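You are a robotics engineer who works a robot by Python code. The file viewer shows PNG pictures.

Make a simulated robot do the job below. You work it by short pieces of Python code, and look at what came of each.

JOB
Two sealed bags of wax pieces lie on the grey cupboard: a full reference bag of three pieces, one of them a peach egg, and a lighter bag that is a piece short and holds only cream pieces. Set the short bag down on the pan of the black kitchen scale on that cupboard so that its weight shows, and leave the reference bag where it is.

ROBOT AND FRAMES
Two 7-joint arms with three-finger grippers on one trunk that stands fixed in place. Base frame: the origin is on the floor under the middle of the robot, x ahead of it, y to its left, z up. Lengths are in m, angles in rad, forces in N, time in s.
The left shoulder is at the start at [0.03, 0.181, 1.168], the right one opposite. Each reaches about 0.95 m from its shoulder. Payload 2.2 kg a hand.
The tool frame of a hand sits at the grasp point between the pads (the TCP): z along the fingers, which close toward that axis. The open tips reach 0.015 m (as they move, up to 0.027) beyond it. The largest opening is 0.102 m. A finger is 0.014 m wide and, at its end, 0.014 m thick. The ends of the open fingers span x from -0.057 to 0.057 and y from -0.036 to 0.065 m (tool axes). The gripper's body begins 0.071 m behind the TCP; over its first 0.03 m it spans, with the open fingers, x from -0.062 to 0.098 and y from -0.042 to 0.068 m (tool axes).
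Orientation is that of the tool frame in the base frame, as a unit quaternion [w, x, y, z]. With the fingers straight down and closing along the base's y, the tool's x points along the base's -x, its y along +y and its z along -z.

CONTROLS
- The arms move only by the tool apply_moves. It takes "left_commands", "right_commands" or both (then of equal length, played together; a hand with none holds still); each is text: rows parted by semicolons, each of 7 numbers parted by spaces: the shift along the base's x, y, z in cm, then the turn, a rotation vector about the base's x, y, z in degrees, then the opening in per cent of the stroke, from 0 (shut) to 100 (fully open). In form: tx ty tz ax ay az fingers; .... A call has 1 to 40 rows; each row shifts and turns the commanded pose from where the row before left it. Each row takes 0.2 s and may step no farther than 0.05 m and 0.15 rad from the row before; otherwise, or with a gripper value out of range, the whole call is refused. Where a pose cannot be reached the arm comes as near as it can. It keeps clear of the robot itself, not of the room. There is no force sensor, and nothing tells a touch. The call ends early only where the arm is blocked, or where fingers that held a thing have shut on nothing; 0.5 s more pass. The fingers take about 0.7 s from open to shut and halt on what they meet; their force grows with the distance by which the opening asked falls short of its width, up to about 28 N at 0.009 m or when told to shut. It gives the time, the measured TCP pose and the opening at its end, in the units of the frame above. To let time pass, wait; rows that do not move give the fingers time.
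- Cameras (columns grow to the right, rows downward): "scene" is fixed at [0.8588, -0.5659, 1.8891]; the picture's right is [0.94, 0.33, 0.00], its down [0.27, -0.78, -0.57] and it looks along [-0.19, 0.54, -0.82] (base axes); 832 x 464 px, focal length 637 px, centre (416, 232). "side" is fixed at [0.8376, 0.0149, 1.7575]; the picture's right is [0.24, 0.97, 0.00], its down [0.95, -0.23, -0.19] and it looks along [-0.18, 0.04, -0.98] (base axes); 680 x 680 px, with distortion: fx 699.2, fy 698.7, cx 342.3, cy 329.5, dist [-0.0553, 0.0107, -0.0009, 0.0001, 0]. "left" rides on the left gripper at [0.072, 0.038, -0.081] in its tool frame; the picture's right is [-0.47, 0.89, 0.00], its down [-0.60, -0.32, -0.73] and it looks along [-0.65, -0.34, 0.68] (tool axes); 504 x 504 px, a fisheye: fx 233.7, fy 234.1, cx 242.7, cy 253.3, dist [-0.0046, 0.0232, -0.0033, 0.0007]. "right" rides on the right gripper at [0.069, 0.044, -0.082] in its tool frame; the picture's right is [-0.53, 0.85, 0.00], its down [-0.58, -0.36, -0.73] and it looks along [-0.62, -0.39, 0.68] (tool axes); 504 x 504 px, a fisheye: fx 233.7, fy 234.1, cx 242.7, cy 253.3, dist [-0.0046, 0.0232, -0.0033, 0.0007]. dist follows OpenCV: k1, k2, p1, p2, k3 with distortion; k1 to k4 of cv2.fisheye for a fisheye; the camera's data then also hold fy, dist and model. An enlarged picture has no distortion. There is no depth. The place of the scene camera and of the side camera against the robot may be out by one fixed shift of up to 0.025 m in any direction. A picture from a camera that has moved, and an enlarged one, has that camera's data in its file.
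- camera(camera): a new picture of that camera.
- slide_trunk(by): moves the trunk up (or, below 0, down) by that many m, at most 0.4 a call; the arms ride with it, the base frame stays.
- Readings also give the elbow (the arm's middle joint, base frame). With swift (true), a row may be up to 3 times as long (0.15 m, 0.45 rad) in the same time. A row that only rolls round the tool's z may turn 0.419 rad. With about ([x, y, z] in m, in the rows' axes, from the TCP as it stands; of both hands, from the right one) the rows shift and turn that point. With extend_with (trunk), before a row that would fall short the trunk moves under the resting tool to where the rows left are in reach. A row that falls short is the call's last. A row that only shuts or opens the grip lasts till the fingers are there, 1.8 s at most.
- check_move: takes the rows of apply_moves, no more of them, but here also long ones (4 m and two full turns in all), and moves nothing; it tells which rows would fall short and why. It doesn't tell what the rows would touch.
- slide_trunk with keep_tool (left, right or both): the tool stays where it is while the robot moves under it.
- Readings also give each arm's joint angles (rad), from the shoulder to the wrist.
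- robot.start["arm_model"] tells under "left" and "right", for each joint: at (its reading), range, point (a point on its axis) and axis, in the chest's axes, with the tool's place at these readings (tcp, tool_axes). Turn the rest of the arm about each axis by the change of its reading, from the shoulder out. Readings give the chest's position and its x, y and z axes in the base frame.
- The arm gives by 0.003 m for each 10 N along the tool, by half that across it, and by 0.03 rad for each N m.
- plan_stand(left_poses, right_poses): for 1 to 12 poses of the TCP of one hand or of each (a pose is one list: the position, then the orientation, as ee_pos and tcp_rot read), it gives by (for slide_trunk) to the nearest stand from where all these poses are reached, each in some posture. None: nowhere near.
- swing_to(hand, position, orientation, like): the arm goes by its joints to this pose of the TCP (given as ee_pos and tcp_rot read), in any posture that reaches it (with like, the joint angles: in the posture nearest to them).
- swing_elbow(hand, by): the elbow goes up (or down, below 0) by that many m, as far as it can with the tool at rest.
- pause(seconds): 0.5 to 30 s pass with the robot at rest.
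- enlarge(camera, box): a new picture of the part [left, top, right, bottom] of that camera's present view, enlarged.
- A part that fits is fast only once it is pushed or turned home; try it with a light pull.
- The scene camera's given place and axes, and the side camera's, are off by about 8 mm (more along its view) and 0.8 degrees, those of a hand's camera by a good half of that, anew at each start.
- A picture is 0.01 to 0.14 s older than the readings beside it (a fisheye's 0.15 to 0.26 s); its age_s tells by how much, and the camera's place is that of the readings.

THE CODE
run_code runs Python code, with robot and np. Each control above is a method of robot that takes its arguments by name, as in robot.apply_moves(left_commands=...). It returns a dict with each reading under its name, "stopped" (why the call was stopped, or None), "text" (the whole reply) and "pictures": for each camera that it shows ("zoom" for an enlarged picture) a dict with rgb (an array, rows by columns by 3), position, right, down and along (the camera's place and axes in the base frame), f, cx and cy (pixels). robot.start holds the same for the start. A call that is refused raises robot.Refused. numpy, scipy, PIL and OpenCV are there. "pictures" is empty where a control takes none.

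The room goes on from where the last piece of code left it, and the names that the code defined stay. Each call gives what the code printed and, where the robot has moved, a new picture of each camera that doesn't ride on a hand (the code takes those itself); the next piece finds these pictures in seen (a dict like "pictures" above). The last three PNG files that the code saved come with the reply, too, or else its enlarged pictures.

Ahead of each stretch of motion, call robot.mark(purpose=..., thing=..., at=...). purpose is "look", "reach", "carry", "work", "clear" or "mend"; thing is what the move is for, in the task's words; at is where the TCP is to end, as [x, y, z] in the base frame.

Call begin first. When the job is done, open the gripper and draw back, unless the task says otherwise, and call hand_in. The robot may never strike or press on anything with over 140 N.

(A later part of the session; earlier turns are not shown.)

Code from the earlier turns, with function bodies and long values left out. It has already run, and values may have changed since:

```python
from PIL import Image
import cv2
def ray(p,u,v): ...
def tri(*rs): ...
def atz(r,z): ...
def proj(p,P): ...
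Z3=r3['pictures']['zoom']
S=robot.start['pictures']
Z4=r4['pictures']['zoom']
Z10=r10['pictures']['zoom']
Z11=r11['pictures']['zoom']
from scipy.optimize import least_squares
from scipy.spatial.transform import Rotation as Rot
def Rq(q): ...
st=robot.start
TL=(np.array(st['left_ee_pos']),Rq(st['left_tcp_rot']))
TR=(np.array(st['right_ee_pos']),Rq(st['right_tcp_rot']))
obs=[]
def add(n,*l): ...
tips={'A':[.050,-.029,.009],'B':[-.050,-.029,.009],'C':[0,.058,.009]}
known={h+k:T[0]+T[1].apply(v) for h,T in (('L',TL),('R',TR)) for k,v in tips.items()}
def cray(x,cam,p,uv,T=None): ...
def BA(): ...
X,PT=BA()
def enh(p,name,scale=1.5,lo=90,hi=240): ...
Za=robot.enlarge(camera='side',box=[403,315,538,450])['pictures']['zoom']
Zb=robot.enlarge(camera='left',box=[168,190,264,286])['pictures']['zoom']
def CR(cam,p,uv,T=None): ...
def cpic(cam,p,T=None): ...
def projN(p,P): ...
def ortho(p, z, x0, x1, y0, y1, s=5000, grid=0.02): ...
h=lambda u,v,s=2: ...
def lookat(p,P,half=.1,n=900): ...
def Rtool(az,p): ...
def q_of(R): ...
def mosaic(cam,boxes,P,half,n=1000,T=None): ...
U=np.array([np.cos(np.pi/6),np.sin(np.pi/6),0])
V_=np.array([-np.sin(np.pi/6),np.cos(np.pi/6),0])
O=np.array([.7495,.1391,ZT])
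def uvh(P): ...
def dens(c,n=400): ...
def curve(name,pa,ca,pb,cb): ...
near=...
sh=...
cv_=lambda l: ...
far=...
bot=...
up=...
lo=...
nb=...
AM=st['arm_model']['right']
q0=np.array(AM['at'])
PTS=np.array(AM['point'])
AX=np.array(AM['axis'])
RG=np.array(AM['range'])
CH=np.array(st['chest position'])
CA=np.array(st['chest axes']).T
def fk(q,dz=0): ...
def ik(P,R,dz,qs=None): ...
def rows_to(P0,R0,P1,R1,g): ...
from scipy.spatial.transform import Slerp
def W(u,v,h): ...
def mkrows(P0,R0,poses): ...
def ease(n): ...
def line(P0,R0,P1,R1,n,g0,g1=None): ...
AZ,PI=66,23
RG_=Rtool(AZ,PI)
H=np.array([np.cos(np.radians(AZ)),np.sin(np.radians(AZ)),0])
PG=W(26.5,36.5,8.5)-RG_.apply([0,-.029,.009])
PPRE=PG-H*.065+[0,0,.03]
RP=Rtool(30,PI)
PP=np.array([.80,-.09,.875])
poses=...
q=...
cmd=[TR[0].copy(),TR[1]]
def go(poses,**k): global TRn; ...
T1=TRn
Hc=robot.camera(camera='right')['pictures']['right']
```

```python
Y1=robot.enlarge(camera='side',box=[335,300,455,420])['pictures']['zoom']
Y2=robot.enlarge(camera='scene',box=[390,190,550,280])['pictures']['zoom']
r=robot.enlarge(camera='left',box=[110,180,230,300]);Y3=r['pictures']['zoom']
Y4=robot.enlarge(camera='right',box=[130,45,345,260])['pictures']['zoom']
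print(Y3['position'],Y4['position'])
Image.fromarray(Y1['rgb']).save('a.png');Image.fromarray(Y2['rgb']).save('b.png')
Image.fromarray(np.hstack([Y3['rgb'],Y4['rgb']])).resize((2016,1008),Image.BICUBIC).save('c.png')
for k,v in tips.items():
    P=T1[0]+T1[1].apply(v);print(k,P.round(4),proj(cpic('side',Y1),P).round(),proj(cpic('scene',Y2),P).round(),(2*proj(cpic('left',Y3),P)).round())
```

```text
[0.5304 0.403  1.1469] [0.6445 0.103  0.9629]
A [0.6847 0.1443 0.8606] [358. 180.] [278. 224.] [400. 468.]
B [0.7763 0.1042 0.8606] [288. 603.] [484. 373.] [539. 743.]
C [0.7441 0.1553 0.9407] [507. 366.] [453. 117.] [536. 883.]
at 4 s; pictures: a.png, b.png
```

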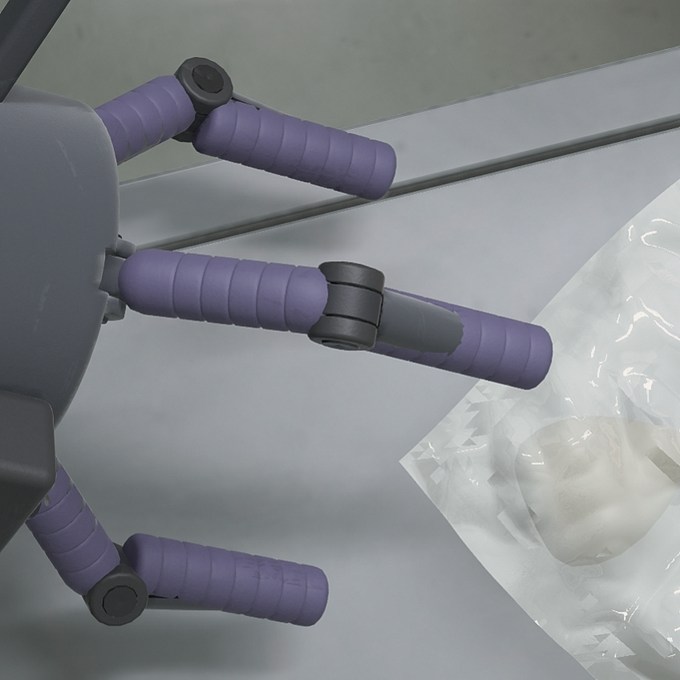

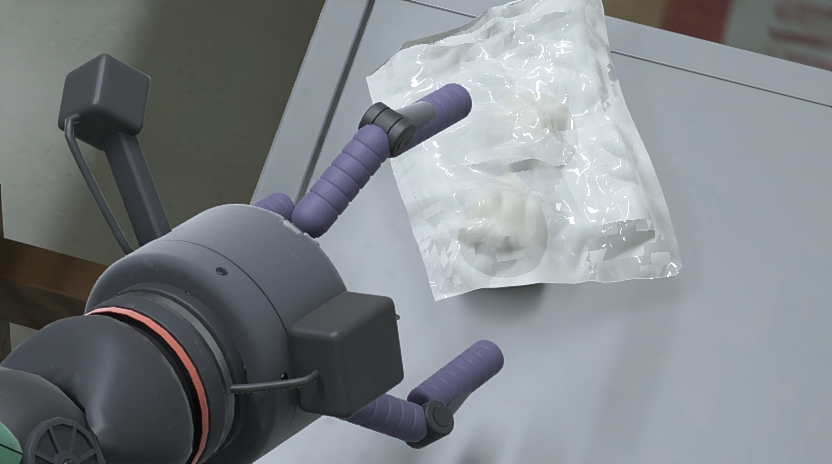

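```python
enh(Y3,'d.png',2,lo=20,hi=240);enh(Y4,'e.png',2,lo=40,hi=255)
```

```text
at 4 s; pictures: d.png, e.png
```

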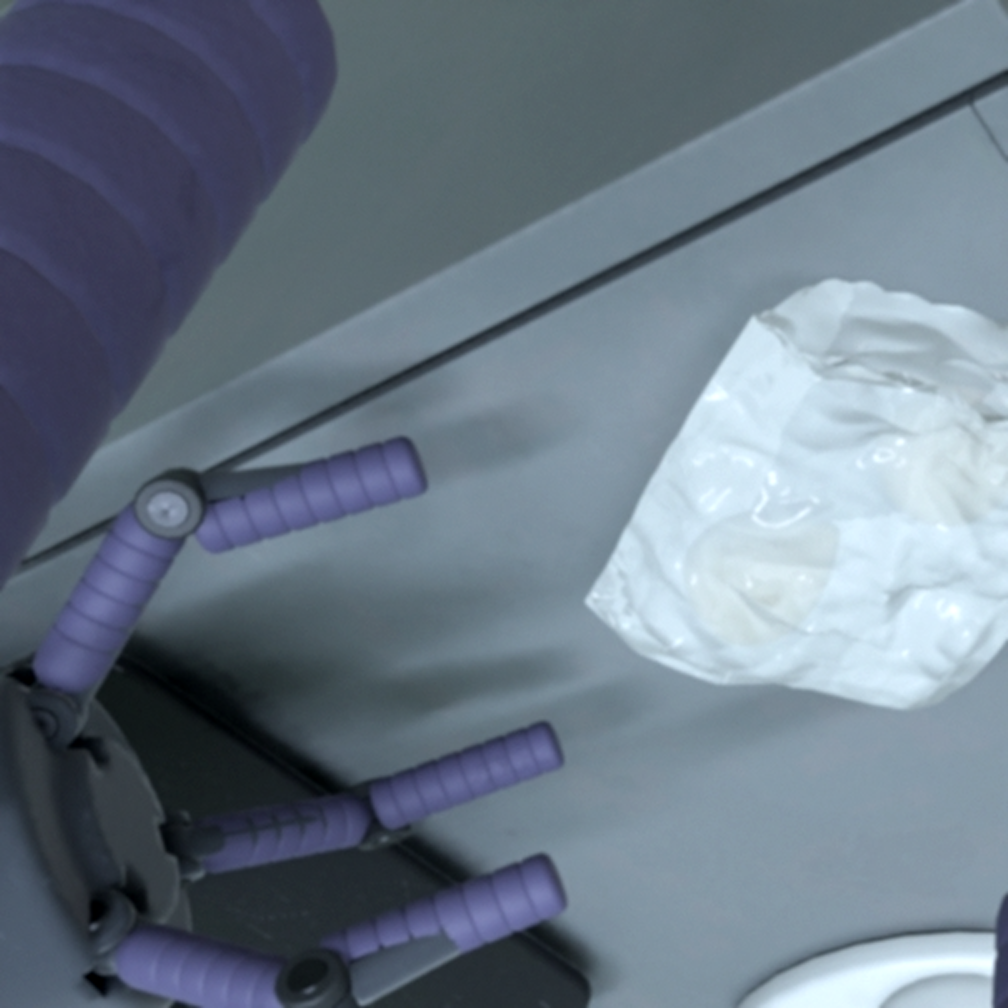

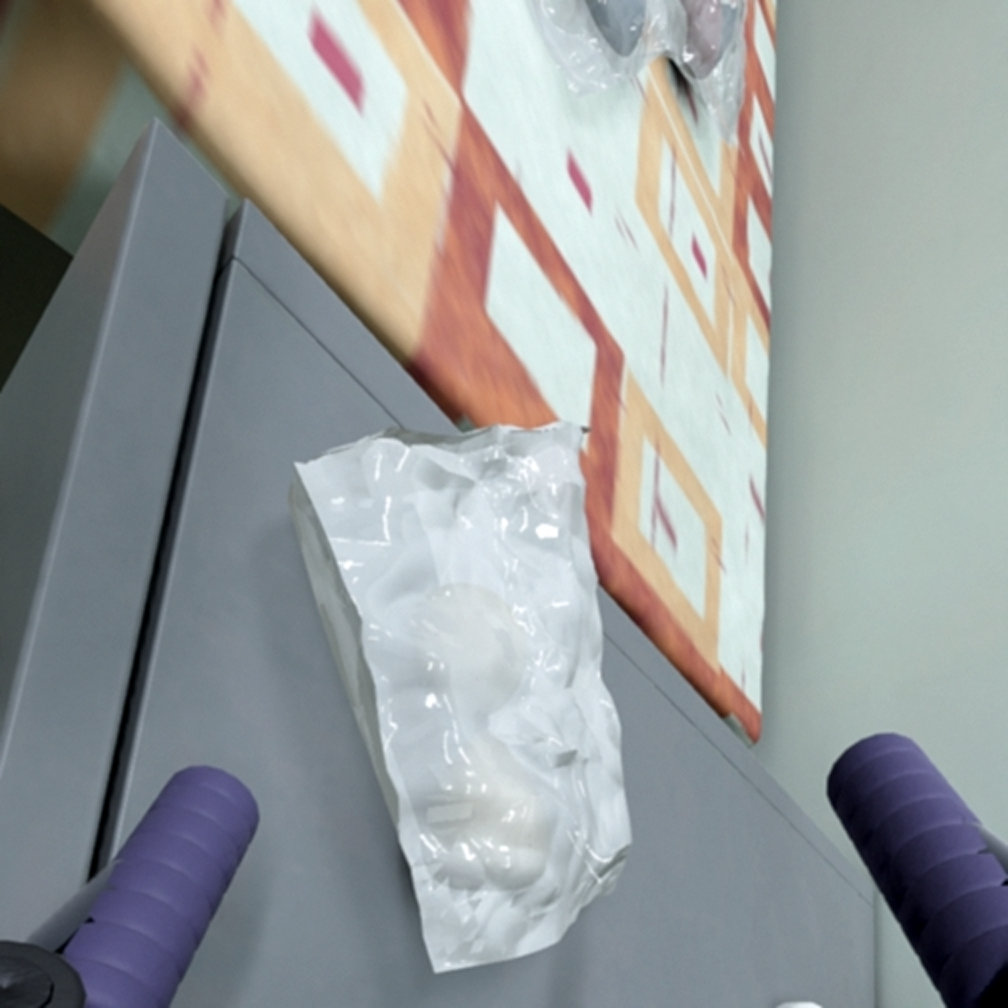

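```python
add('RA1',('side',Y1,(371,170)),('left',Y3,h(399,468)))
add('RB1',('side',Y1,(303,597)),('left',Y3,h(543,746)),('scene',Y2,(487,358)))
add('RC1',('side',Y1,(525,358)),('left',Y3,h(539,885)),('scene',Y2,(455,101)))
for k,uv in (('A',(147,200)),('B',(250,298)),('C',(345,193))):
    obs.append(('R'+k+'1','right',Hc,uv,T1));known['R'+k+'1']=T1[0]+T1[1].apply(tips[k])
for n,uv in (('c1',(295,463)),('c2',(435,973)),('cupc',(246,199)),('cupg',(235,258)),('door',(156,119)),('c4',(591,430))):
    obs.append((n,'right',Y4,h(*uv),T1))
Xold,PTold=X,PT
X,PT=BA()
for k in 'ABC': print(k,'height over top',round(PT['R'+k+'1'][2]-PT['cupg'][2],4))
# top plane along the front gap, from left hand camera and side camera
pl=cpic('left',Y3);ps=cpic('side',S['side'])
for uv in [(972,104),(700,235),(450,358),(230,467)]:
    o,d=ray(pl,*h(*uv));print((o+d*(PT['cupg'][0]-o[0])/d[0]).round(4))
```

```text
cost 25.308774889960695
[[-0.0011  0.0009  0.0021 -0.0049 -0.0002  0.0006]
 [ 0.0004  0.0017 -0.0004 -0.0044  0.0011 -0.0208]
 [-0.0049 -0.0031  0.0053 -0.0006  0.0038 -0.0005]
 [ 0.0077  0.0022 -0.0044 -0.0081  0.0015  0.0083]] [-0.0031  0.0187  0.0078]
H [ 0.9004 -0.0627  0.8406] [0.0015 0.001  0.0017] [0.2, 0.3, 0.6, 0.4] 
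LA [0.5519 0.3344 1.0556] [0.0012 0.0013 0.0016] [0.8, 0.2, 0.5] [ 0.0003 -0.0008 -0.0017]
LB [0.6527 0.3344 1.0567] [0.0012 0.0013 0.0014] [0.7, 0.6, 0.7] [ 0.0011 -0.0009 -0.0008]
LC [0.6015 0.4221 1.0564] [0.0013 0.0015 0.0017] [0.6, 0.5] [-0.0001 -0.0001 -0.0012]
RA [ 0.4725 -0.1506  1.0741] [0.0012 0.0014 0.0016] [0.6, 0.4] [-0.0005 -0.0006 -0.0009]
RA1 [0.6836 0.1458 0.8614] [0.0012 0.0012 0.0015] [0.3, 0.7, 1.2] [-0.001   0.0015  0.0008]
RB [ 0.5733 -0.1512  1.0756] [0.0012 0.0012 0.0014] [0.2, 0.5, 0.5] [ 0.0003 -0.001   0.0002]
RB1 [0.7762 0.1052 0.861 ] [0.0011 0.0011 0.0013] [0.5, 0.5, 1.7, 1.0] [-0.      0.001   0.0005]
RC [ 0.5229 -0.0639  1.0746] [0.0013 0.0012 0.0016] [0.2, 0.5] [-0.0003 -0.0008 -0.0006]
RC1 [0.7436 0.1573 0.9413] [0.0011 0.0012 0.0012] [0.3, 0.9, 1.3, 0.5] [-0.0005  0.002   0.0006]
T [ 0.7243 -0.1357  0.8423] [0.0012 0.0011 0.0016] [0.2, 0.1, 0.5, 0.4] 
c1 [0.696  0.2307 0.8438] [0.001  0.0011 0.0013] [0.1, 0.6, 0.1, 0.9, 0.4] 
c2 [0.7498 0.1372 0.8431] [0.0011 0.001  0.0013] [0.0, 0.1, 0.3, 0.4, 0.7] 
c3 [0.8354 0.186  0.8323] [0.0012 0.0015 0.0029] [0.2, 0.2] 
c4 [0.7766 0.3076 0.8543] [0.0011 0.0012 0.0014] [0.1, 0.3, 0.6, 3.9, 0.6] 
cupc [0.6852 0.309  0.8206] [0.0011 0.0013 0.0015] [0.1, 0.3, 0.2, 0.4, 0.3] 
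cupg [0.6849 0.2917 0.8204] [0.0011 0.0012 0.0015] [0.3, 0.4, 0.6, 0.5, 0.4] 
d1 [ 0.7122 -0.1109  0.8398] [0.0013 0.0011 0.0017] [0.1, 0.2, 0.2] 
d2 [ 0.736  -0.1108  0.8407] [0.0013 0.0011 0.0017] [0.2, 0.4, 0.3] 
d3 [ 0.7119 -0.0509  0.8401] [0.0012 0.0013 0.0017] [0.1, 0.1] 
d4 [ 0.736  -0.0507  0.84  ] [0.0012 0.0012 0.0017] [0.0, 0.0] 
door [0.6655 0.3076 0.818 ] [0.0011 0.0013 0.0016] [0.2, 0.2, 0.4, 0.3] 
r [ 0.8997 -0.0992  0.8403] [0.0015 0.0011 0.0018] [0.3, 0.5, 0.7, 0.2] 
A height over top 0.041
B height over top 0.0406
C height over top 0.1209
[0.6849 0.2917 0.8206]
[0.6849 0.2195 0.8192]
[0.6849 0.1438 0.819 ]
[0.6849 0.0683 0.8192]
at 4 s; pictures: none, as the robot has not moved
```

```python
ZT=.820;O=np.array([.7498,.1372,ZT])
mid=(PT['RA1']+PT['RB1'])/2
D=W(24.5,35.5,9.3)-mid;print(D)
P0=cmd[0].copy();poses=[]
for s in ease(9):
    poses.append((P0+np.r_[D[:2]*s,D[2]*(1-(1-s)**2.5)],RG_,100))
r=go(poses);T2=TRn
def views(T,sb=[370,290,540,460],lb=[150,175,270,295],rb=[110,110,380,380]):
    a=robot.enlarge(camera='side',box=sb)['pictures']['zoom']
    b=robot.enlarge(camera='left',box=lb)['pictures']['zoom']
    c=robot.enlarge(camera='right',box=rb)['pictures']['zoom']
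    enh(a,'a.png',1.5,0,255);enh(b,'b.png',2,20,245);enh(c,'c.png',2,20,255)
    return a,b,c
A2=views(T2)
```

```text
[ 0.02332468  0.05469922 -0.03192003]
time: 6.6
left_ee_pos: [0.6018, 0.3645, 1.0664]
left_tcp_rot: [0.001, 0.0, 1.0, 0.001]
left_grip_width: 0.1001
left_joint angles: [0.232, 0.653, -0.003, 1.306, -0.374, 1.133, -0.082]
left_elbow: [0.2814, 0.3336, 1.4051]
right_ee_pos: [0.7519, 0.182, 0.8594]
right_tcp_rot: [0.113, 0.17, 0.816, 0.541]
right_grip_width: 0.0996
right_joint angles: [-0.14, 1.567, 0.122, 0.637, 1.292, 0.668, -0.548]
right_elbow: [0.3957, -0.1147, 1.131]
right joints allow a turn about the tool's z of: [3.491, -2.618]
trunk travel left (down, up): [-0.252, 0.288]
chest position: [-0.0028, -0.007, 1.1673]
chest axes: [[1.0, 0.0, 0.0027], [0.0, 1.0, 0.0059], [-0.0027, -0.0059, 1.0]]
stopped None err mm [-0.4 -0.1 -0.9] deg [ 0.07 -0.06  0.45]
at 7 s; pictures: scene, side, a.png, b.png, c.png
```

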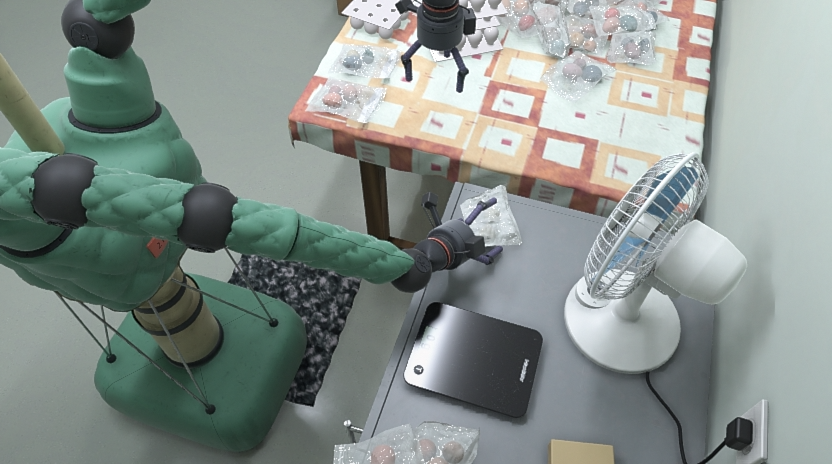

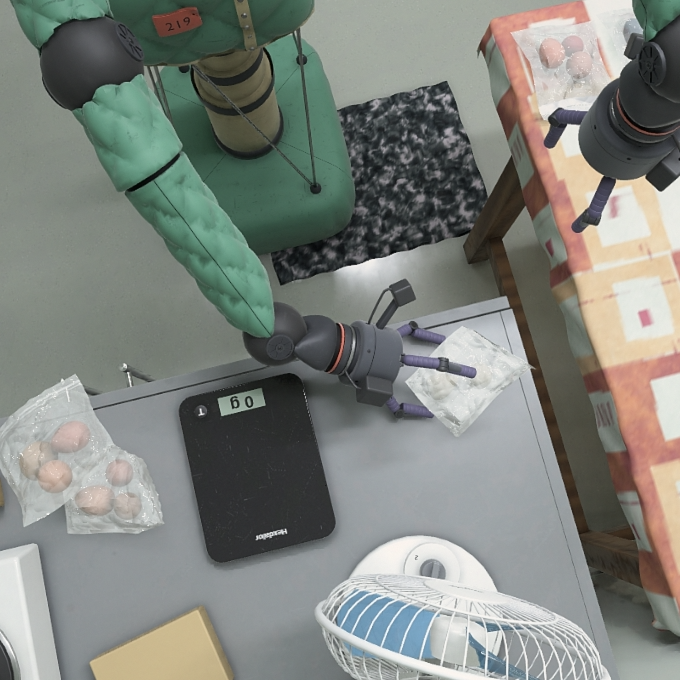

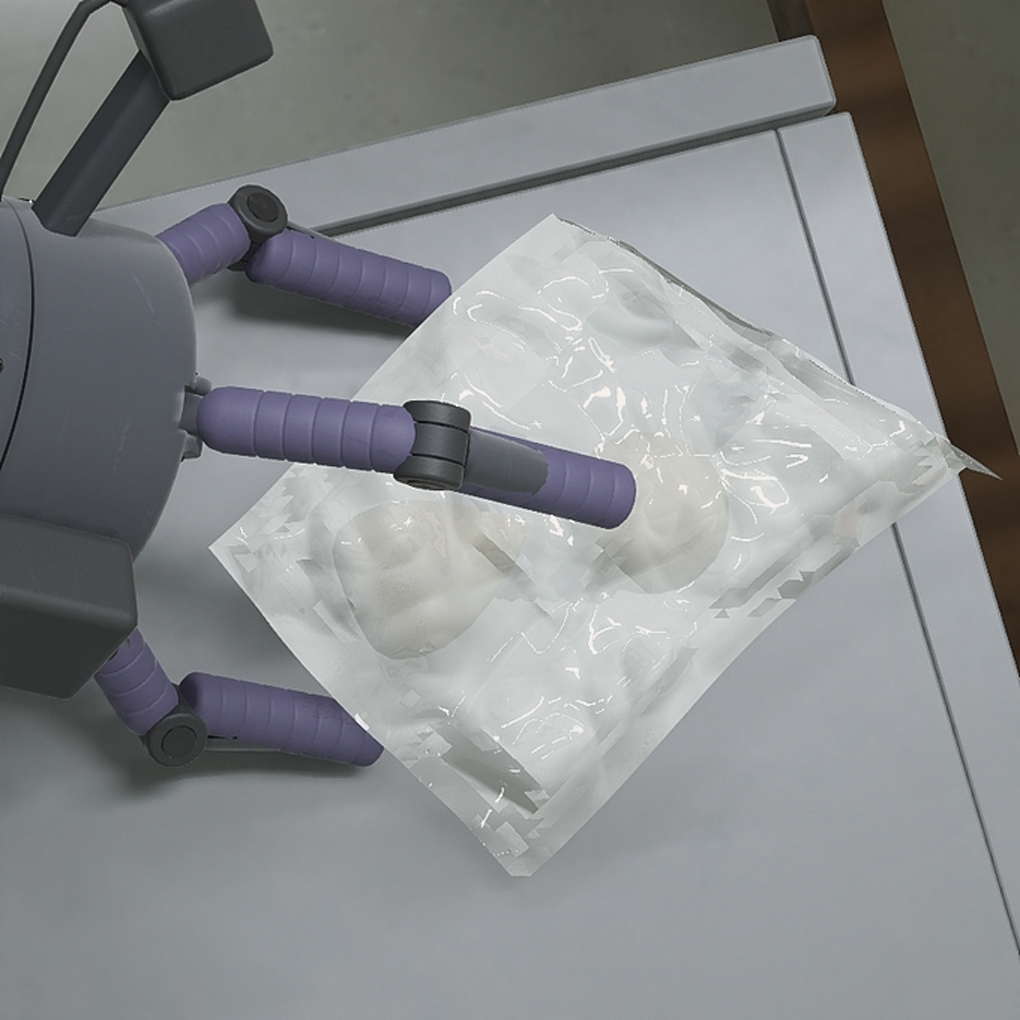

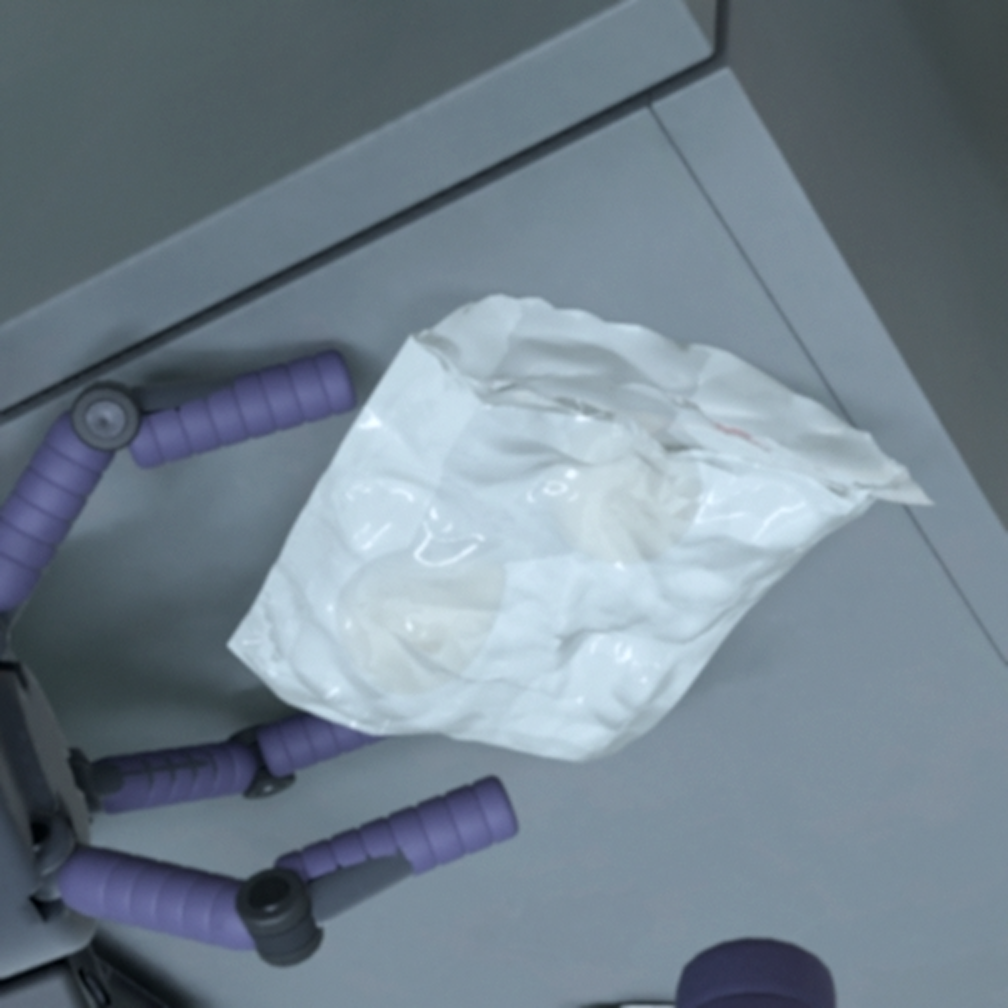

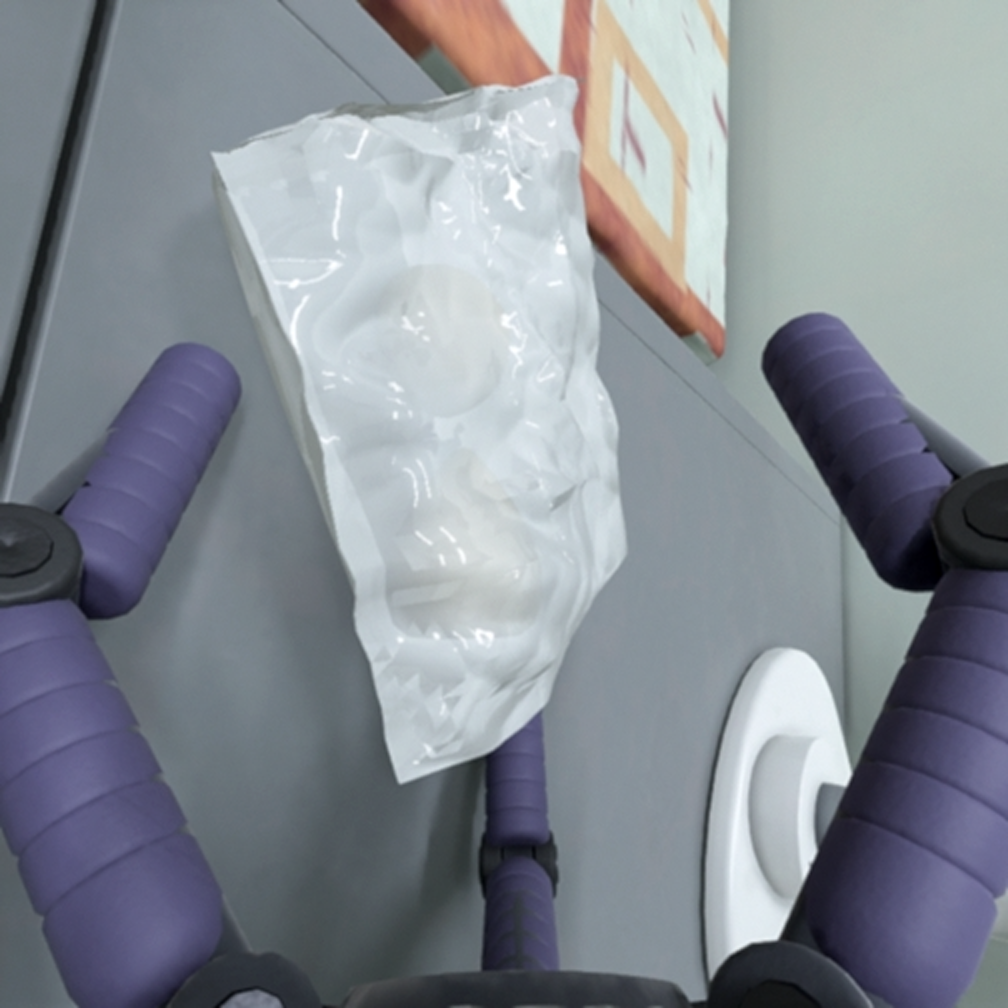

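```python
def tipoff(g):
    r=.007+.05*g/100;e=np.sqrt(.046**2-(r+.008-.034)**2)-.034
    return np.array([0,-r/2,.009+e])
def rise(g,R): return (R.apply(tipoff(g))-R.apply(tipoff(100)))[2]
print([(g,round(1000*rise(g,RG_),1)) for g in range(100,20,-10)])
PO=cmd[0].copy()
poses=[(PO-[0,0,rise(g,RG_)+.0007],RG_,g) for g in (94,88,82,76,70,64,58)]
r=go(poses);T3=TRn
A3=views(T3)
```

```text
[(100, np.float64(0.0)), (90, np.float64(0.8)), (80, np.float64(1.9)), (70, np.float64(3.3)), (60, np.float64(5.0)), (50, np.float64(7.0)), (40, np.float64(9.1)), (30, np.float64(11.5))]
time: 9.6
left_ee_pos: [0.6017, 0.3645, 1.0665]
left_tcp_rot: [0.001, 0.0, 1.0, 0.001]
left_grip_width: 0.1001
left_joint angles: [0.232, 0.653, -0.003, 1.306, -0.374, 1.133, -0.082]
left_elbow: [0.2814, 0.3336, 1.4051]
right_ee_pos: [0.7526, 0.183, 0.8539]
right_tcp_rot: [0.113, 0.171, 0.815, 0.542]
right_grip_width: 0.0573
right_joint angles: [-0.136, 1.595, 0.11, 0.613, 1.286, 0.672, -0.539]
right_elbow: [0.3955, -0.1088, 1.1235]
right joints allow a turn about the tool's z of: [3.491, -2.618]
trunk travel left (down, up): [-0.252, 0.288]
chest position: [-0.003, -0.0071, 1.1673]
chest axes: [[1.0, 0.0, 0.0028], [0.0, 1.0, 0.0059], [-0.0028, -0.0059, 1.0]]
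stopped None err mm [ 0.3  0.9 -0.3] deg [ 0.24 -0.03  0.35]
at 10 s; pictures: scene, side, a.png, b.png, c.png
```

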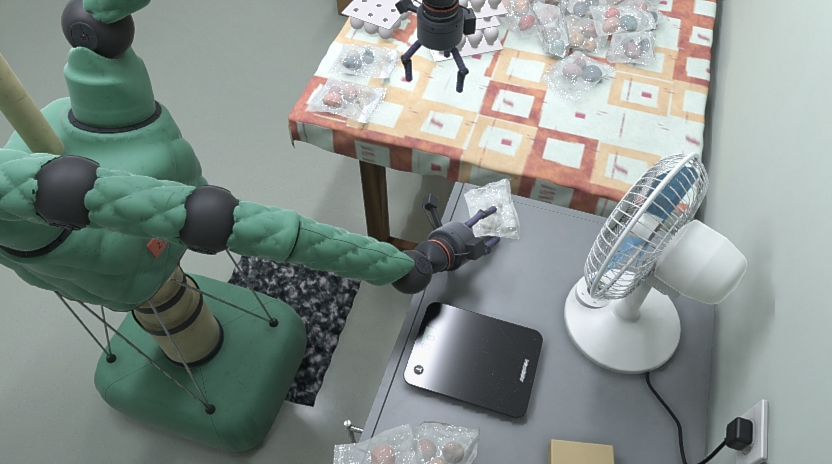

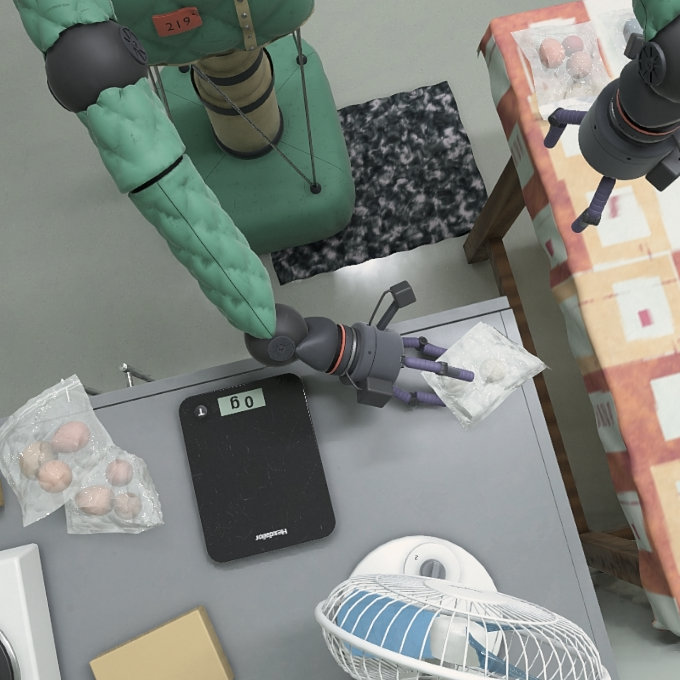

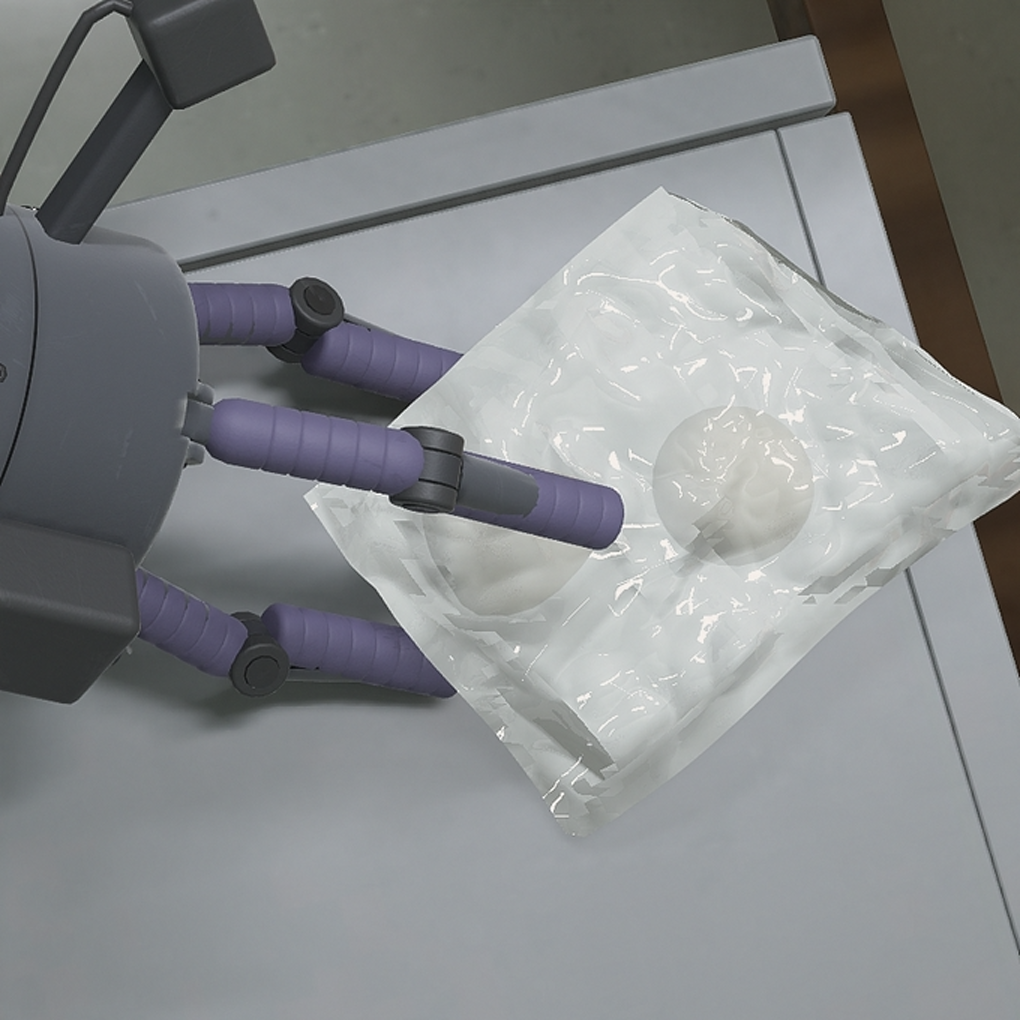

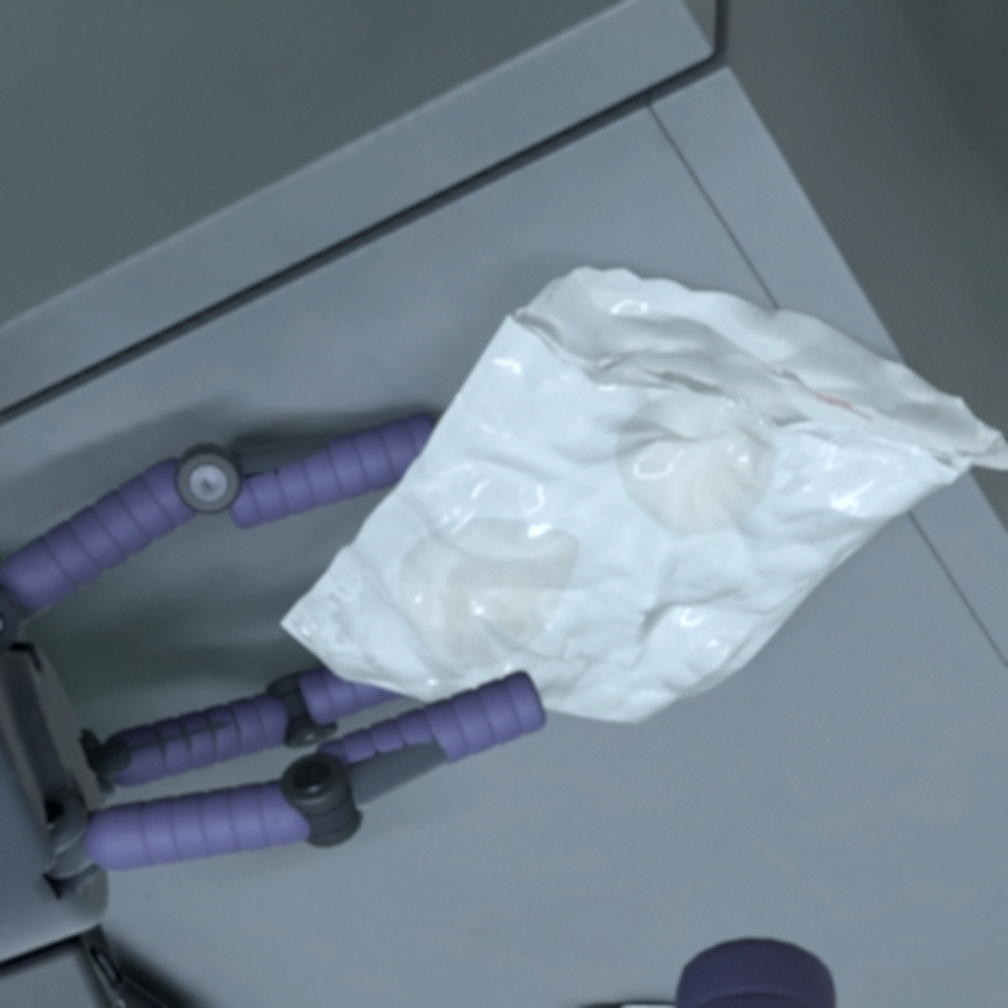

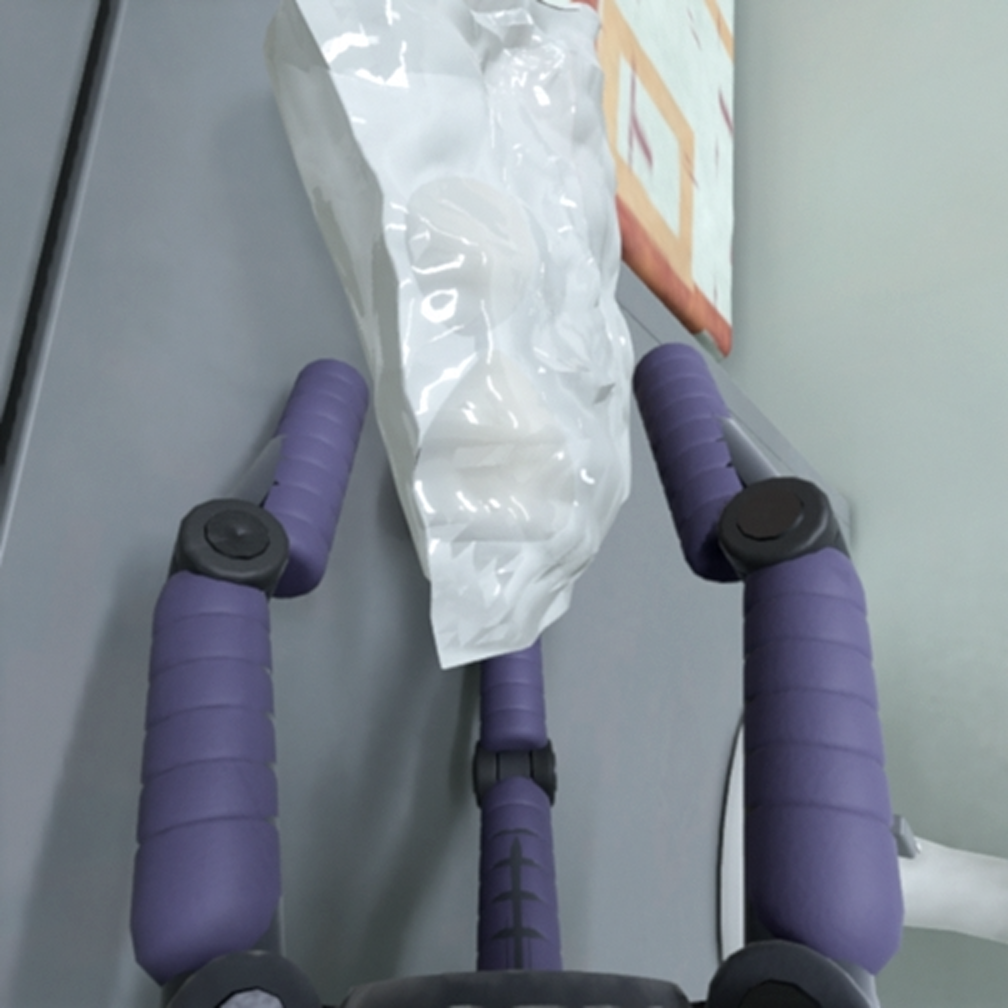

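```python
TLn=(np.array(r['left_ee_pos']),Rq(r['left_tcp_rot']))
B1=robot.enlarge(camera='side',box=[405,300,565,460])['pictures']['zoom']
B2=robot.enlarge(camera='scene',box=[420,172,560,262])['pictures']['zoom']
enh(B1,'a.png',1.5,0,255);enh(B2,'b.png',1.5,0,255)
a,b,c=A3
n1=tri(CR('side',a,h(662,186,1.5)),CR('left',b,h(508,316)));n2=tri(CR('side',a,h(304,497,1.5)),CR('left',b,h(281,624)),CR('right',c,h(441,668),T3))
ncr=tri(CR('left',b,h(645,612)),CR('right',c,h(603,391),T3))
print(n1,uvh(n1[0]),n2,uvh(n2[0]),ncr,uvh(ncr[0]))
def tipsW(T,g):
    t=tipoff(g);r_=-2*t[1]
    return {k:T[0]+T[1].apply(v) for k,v in dict(A=[.866*r_,-r_/2,t[2]],B=[-.866*r_,-r_/2,t[2]],C=[0,r_,t[2]]).items()}
for k,P in tipsW(T3,58).items(): print(k,uvh(P),(1.5*proj(cpic('side',a),P)).round(),(2*proj(cpic('left',b),P)).round(),(2*proj(cpic('right',c,T3),P)).round())
print('C seen',uvh(tri(CR('side',a,h(597,516,1.5)),CR('left',b,h(517,703)))[0]))
```

```text
(array([0.6962, 0.2545, 0.8518]), [0.0001, 0.0001]) [ 12.2 128.4  31.8] (array([0.7446, 0.1581, 0.849 ]), [0.0009, 0.0005, 0.001]) [ 5.9 20.7 29. ] (array([0.789 , 0.2294, 0.8467]), [0.0049, 0.0049]) [80.  60.2 26.7]
A [16.  70.1  9.6] [477. 391.] [420. 446.] [335. 397.]
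B [53.  19.9  9.6] [437. 661.] [474. 639.] [509. 576.]
C [51.3 57.4 59.4] [586. 514.] [514. 700.] [667. 382.]
C seen [52.4 58.3 60.8]
at 10 s; pictures: a.png, b.png
```

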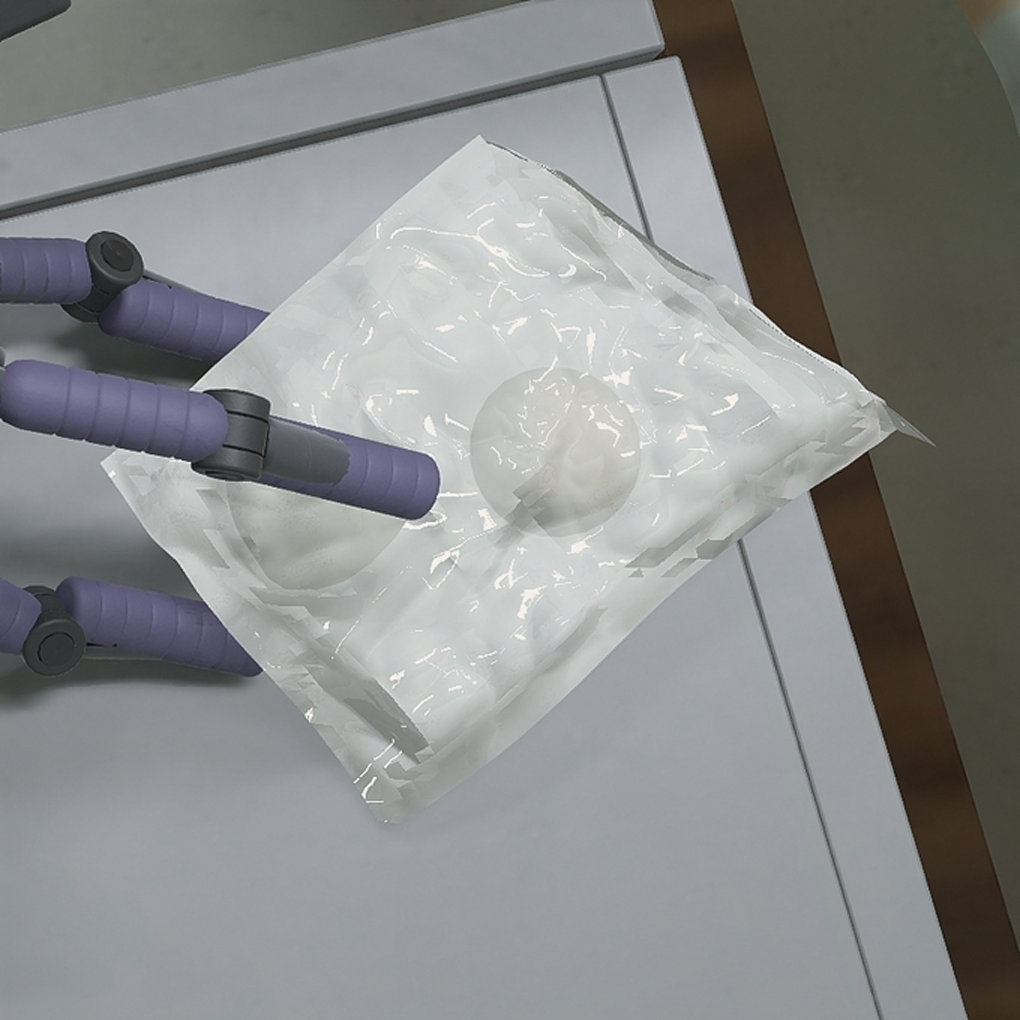

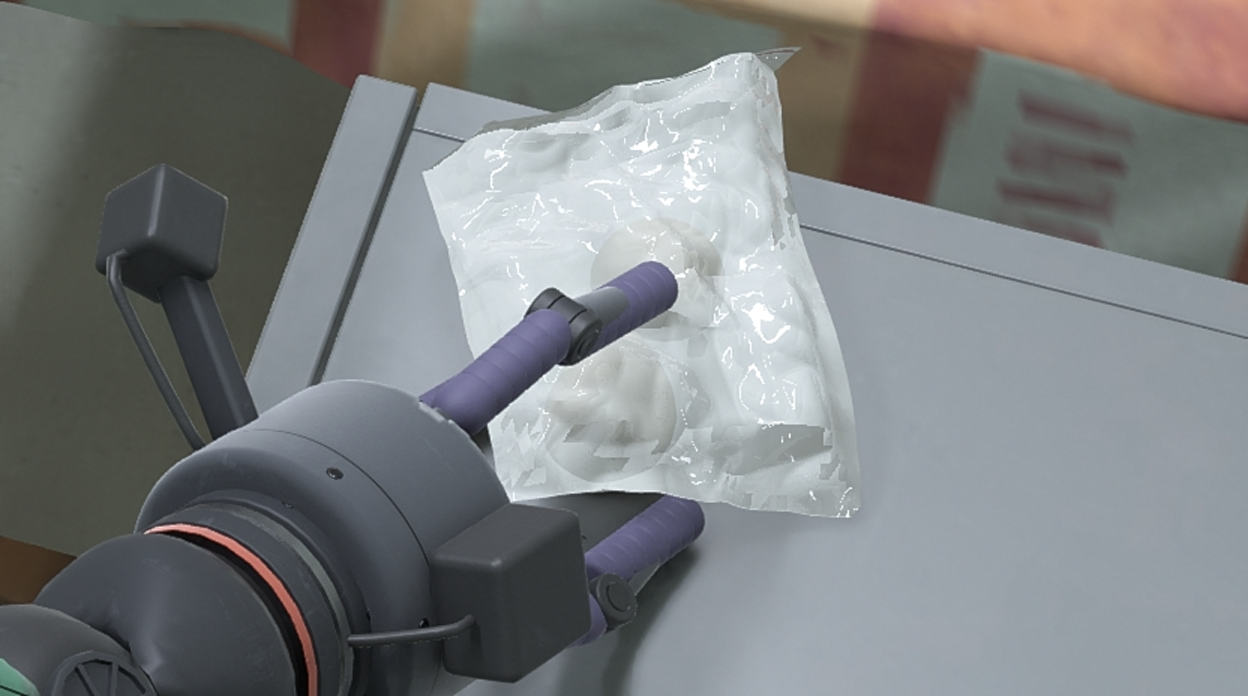

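```python
old=dict(c1=PT['c1'],c2=PT['c2'],c3=PT['c3'],c4=PT['c4'],
 p1=tri(CR('side',Za,h(280,535,1.5)),CR('left',Zb,h(318,612)),CR('scene',Z3,(400,338)))[0],
 p2=tri(CR('side',Za,h(568,457,1.5)),CR('left',Zb,h(585,450)),CR('scene',Z3,(427,236)))[0])
nn=dict(c1=tri(CR('side',B1,h(478,134,1.5)),CR('left',b,h(508,316)),CR('scene',B2,h(422,173,1.5))),c2=n2,
 c3=tri(CR('side',B1,h(392,826,1.5)),CR('scene',B2,h(858,514,1.5))),
 c4=tri(CR('side',B1,h(938,447,1.5)),CR('scene',B2,h(802,47,1.5))),
 p1=tri(CR('side',B1,h(315,508,1.5)),CR('left',b,h(480,595)),CR('scene',B2,h(612,412,1.5))),
 p2=tri(CR('side',B1,h(556,452,1.5)),CR('left',b,h(695,460)),CR('scene',B2,h(657,278,1.5)),CR('right',c,h(472,255),T3)))
for k in old: print(k,uvh(old[k]),uvh(nn[k][0]),nn[k][1])
ks=list(old)
for i in range(6):
    print(ks[i],[(ks[j],round(1000*np.linalg.norm(old[ks[i]]-old[ks[j]])),round(1000*np.linalg.norm(nn[ks[i]][0]-nn[ks[j]][0]))) for j in range(i+1,6)])
```

```text
c1 [1.000e-01 1.079e+02 2.380e+01] [ 12.1 128.2  31.4] [0.0003, 0.0001, 0.0002]
c2 [-0.  -0.  23.1] [ 5.9 20.7 29. ] [0.0009, 0.0005, 0.001]
c3 [98.5 -0.5 12.3] [103.1  15.8   3.1] [0.0001, 0.0001]
c4 [108.4 134.2  34.3] [125.1 150.4  29. ] [0.0, 0.0]
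p1 [35.7 28.2 18.3] [43.5 47.9 23.1] [0.0007, 0.0004, 0.0003]
p2 [62.4 79.5  6.7] [71.4 97.3  7.9] [0.0003, 0.0007, 0.0004, 0.0008]
c1 [('c2', 108, 108), ('c3', 147, 147), ('c4', 112, 115), ('p1', 87, 87), ('p2', 71, 71)]
c2 [('c3', 99, 101), ('c4', 173, 176), ('p1', 46, 47), ('p2', 102, 103)]
c3 [('c4', 137, 139), ('p1', 69, 71), ('p2', 88, 88)]
c4 [('p1', 130, 131), ('p2', 77, 78)]
p1 [('p2', 59, 59)]
p2 []
at 10 s; pictures: none, as the robot has not moved
```

```python
def kabsch(A,B):
    A,B=np.array(A),np.array(B);R,_=Rot.align_vectors(B-B.mean(0),A-A.mean(0));t=B.mean(0)-R.apply(A.mean(0));return R,t,((R.apply(A)+t-B)*1000).round(1)
Rb,tb,e=kabsch([old[k] for k in ks],[nn[k][0] for k in ks]);print(np.degrees(Rb.as_rotvec()),e)
sh0=np.mean([PT[k]-PTold[k] for k in('c1','c2','c3','c4')],0)
curves=[cu+sh0 for cu in (near,sh,far,np.vstack([PTold['c2'],bot[3:6],PTold['c3']]),up,lo,nb)]
def overlay(p,cp,R,t,name,s):
    im=cv2.resize(p['rgb'],None,fx=s,fy=s,interpolation=cv2.INTER_CUBIC)
    for cu in curves:
        uv=(projN(cp,R.apply(cu)+t)*s).round().astype(np.int32);cv2.polylines(im,[uv],False,(255,0,0),1)
    Image.fromarray(im).save(name)
overlay(B1,cpic('side',B1),Rb,tb,'a.png',1.5);overlay(c,cpic('right',c,T3),Rb,tb,'b.png',2);overlay(B2,cpic('scene',B2),Rb,tb,'c.png',1.5)
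for k,P in tipsW(T3,58).items(): print(k,uvh(Rb.inv().apply(P-tb)))
```

```text
[-2.46447435  7.74313616 -3.11302717] [[ 0.8  1.1  1.6]
 [ 0.7  0.9  0.4]
 [-0.1  0.1  1.9]
 [-0.8 -2.  -0. ]
 [-0.  -0.3 -2.6]
 [-0.6  0.2 -1.3]]
A [ 9.  48.9  3.1]
B [48.2  0.8  9.8]
C [37.7 39.4 57.6]
at 10 s; pictures: a.png, b.png, c.png
```

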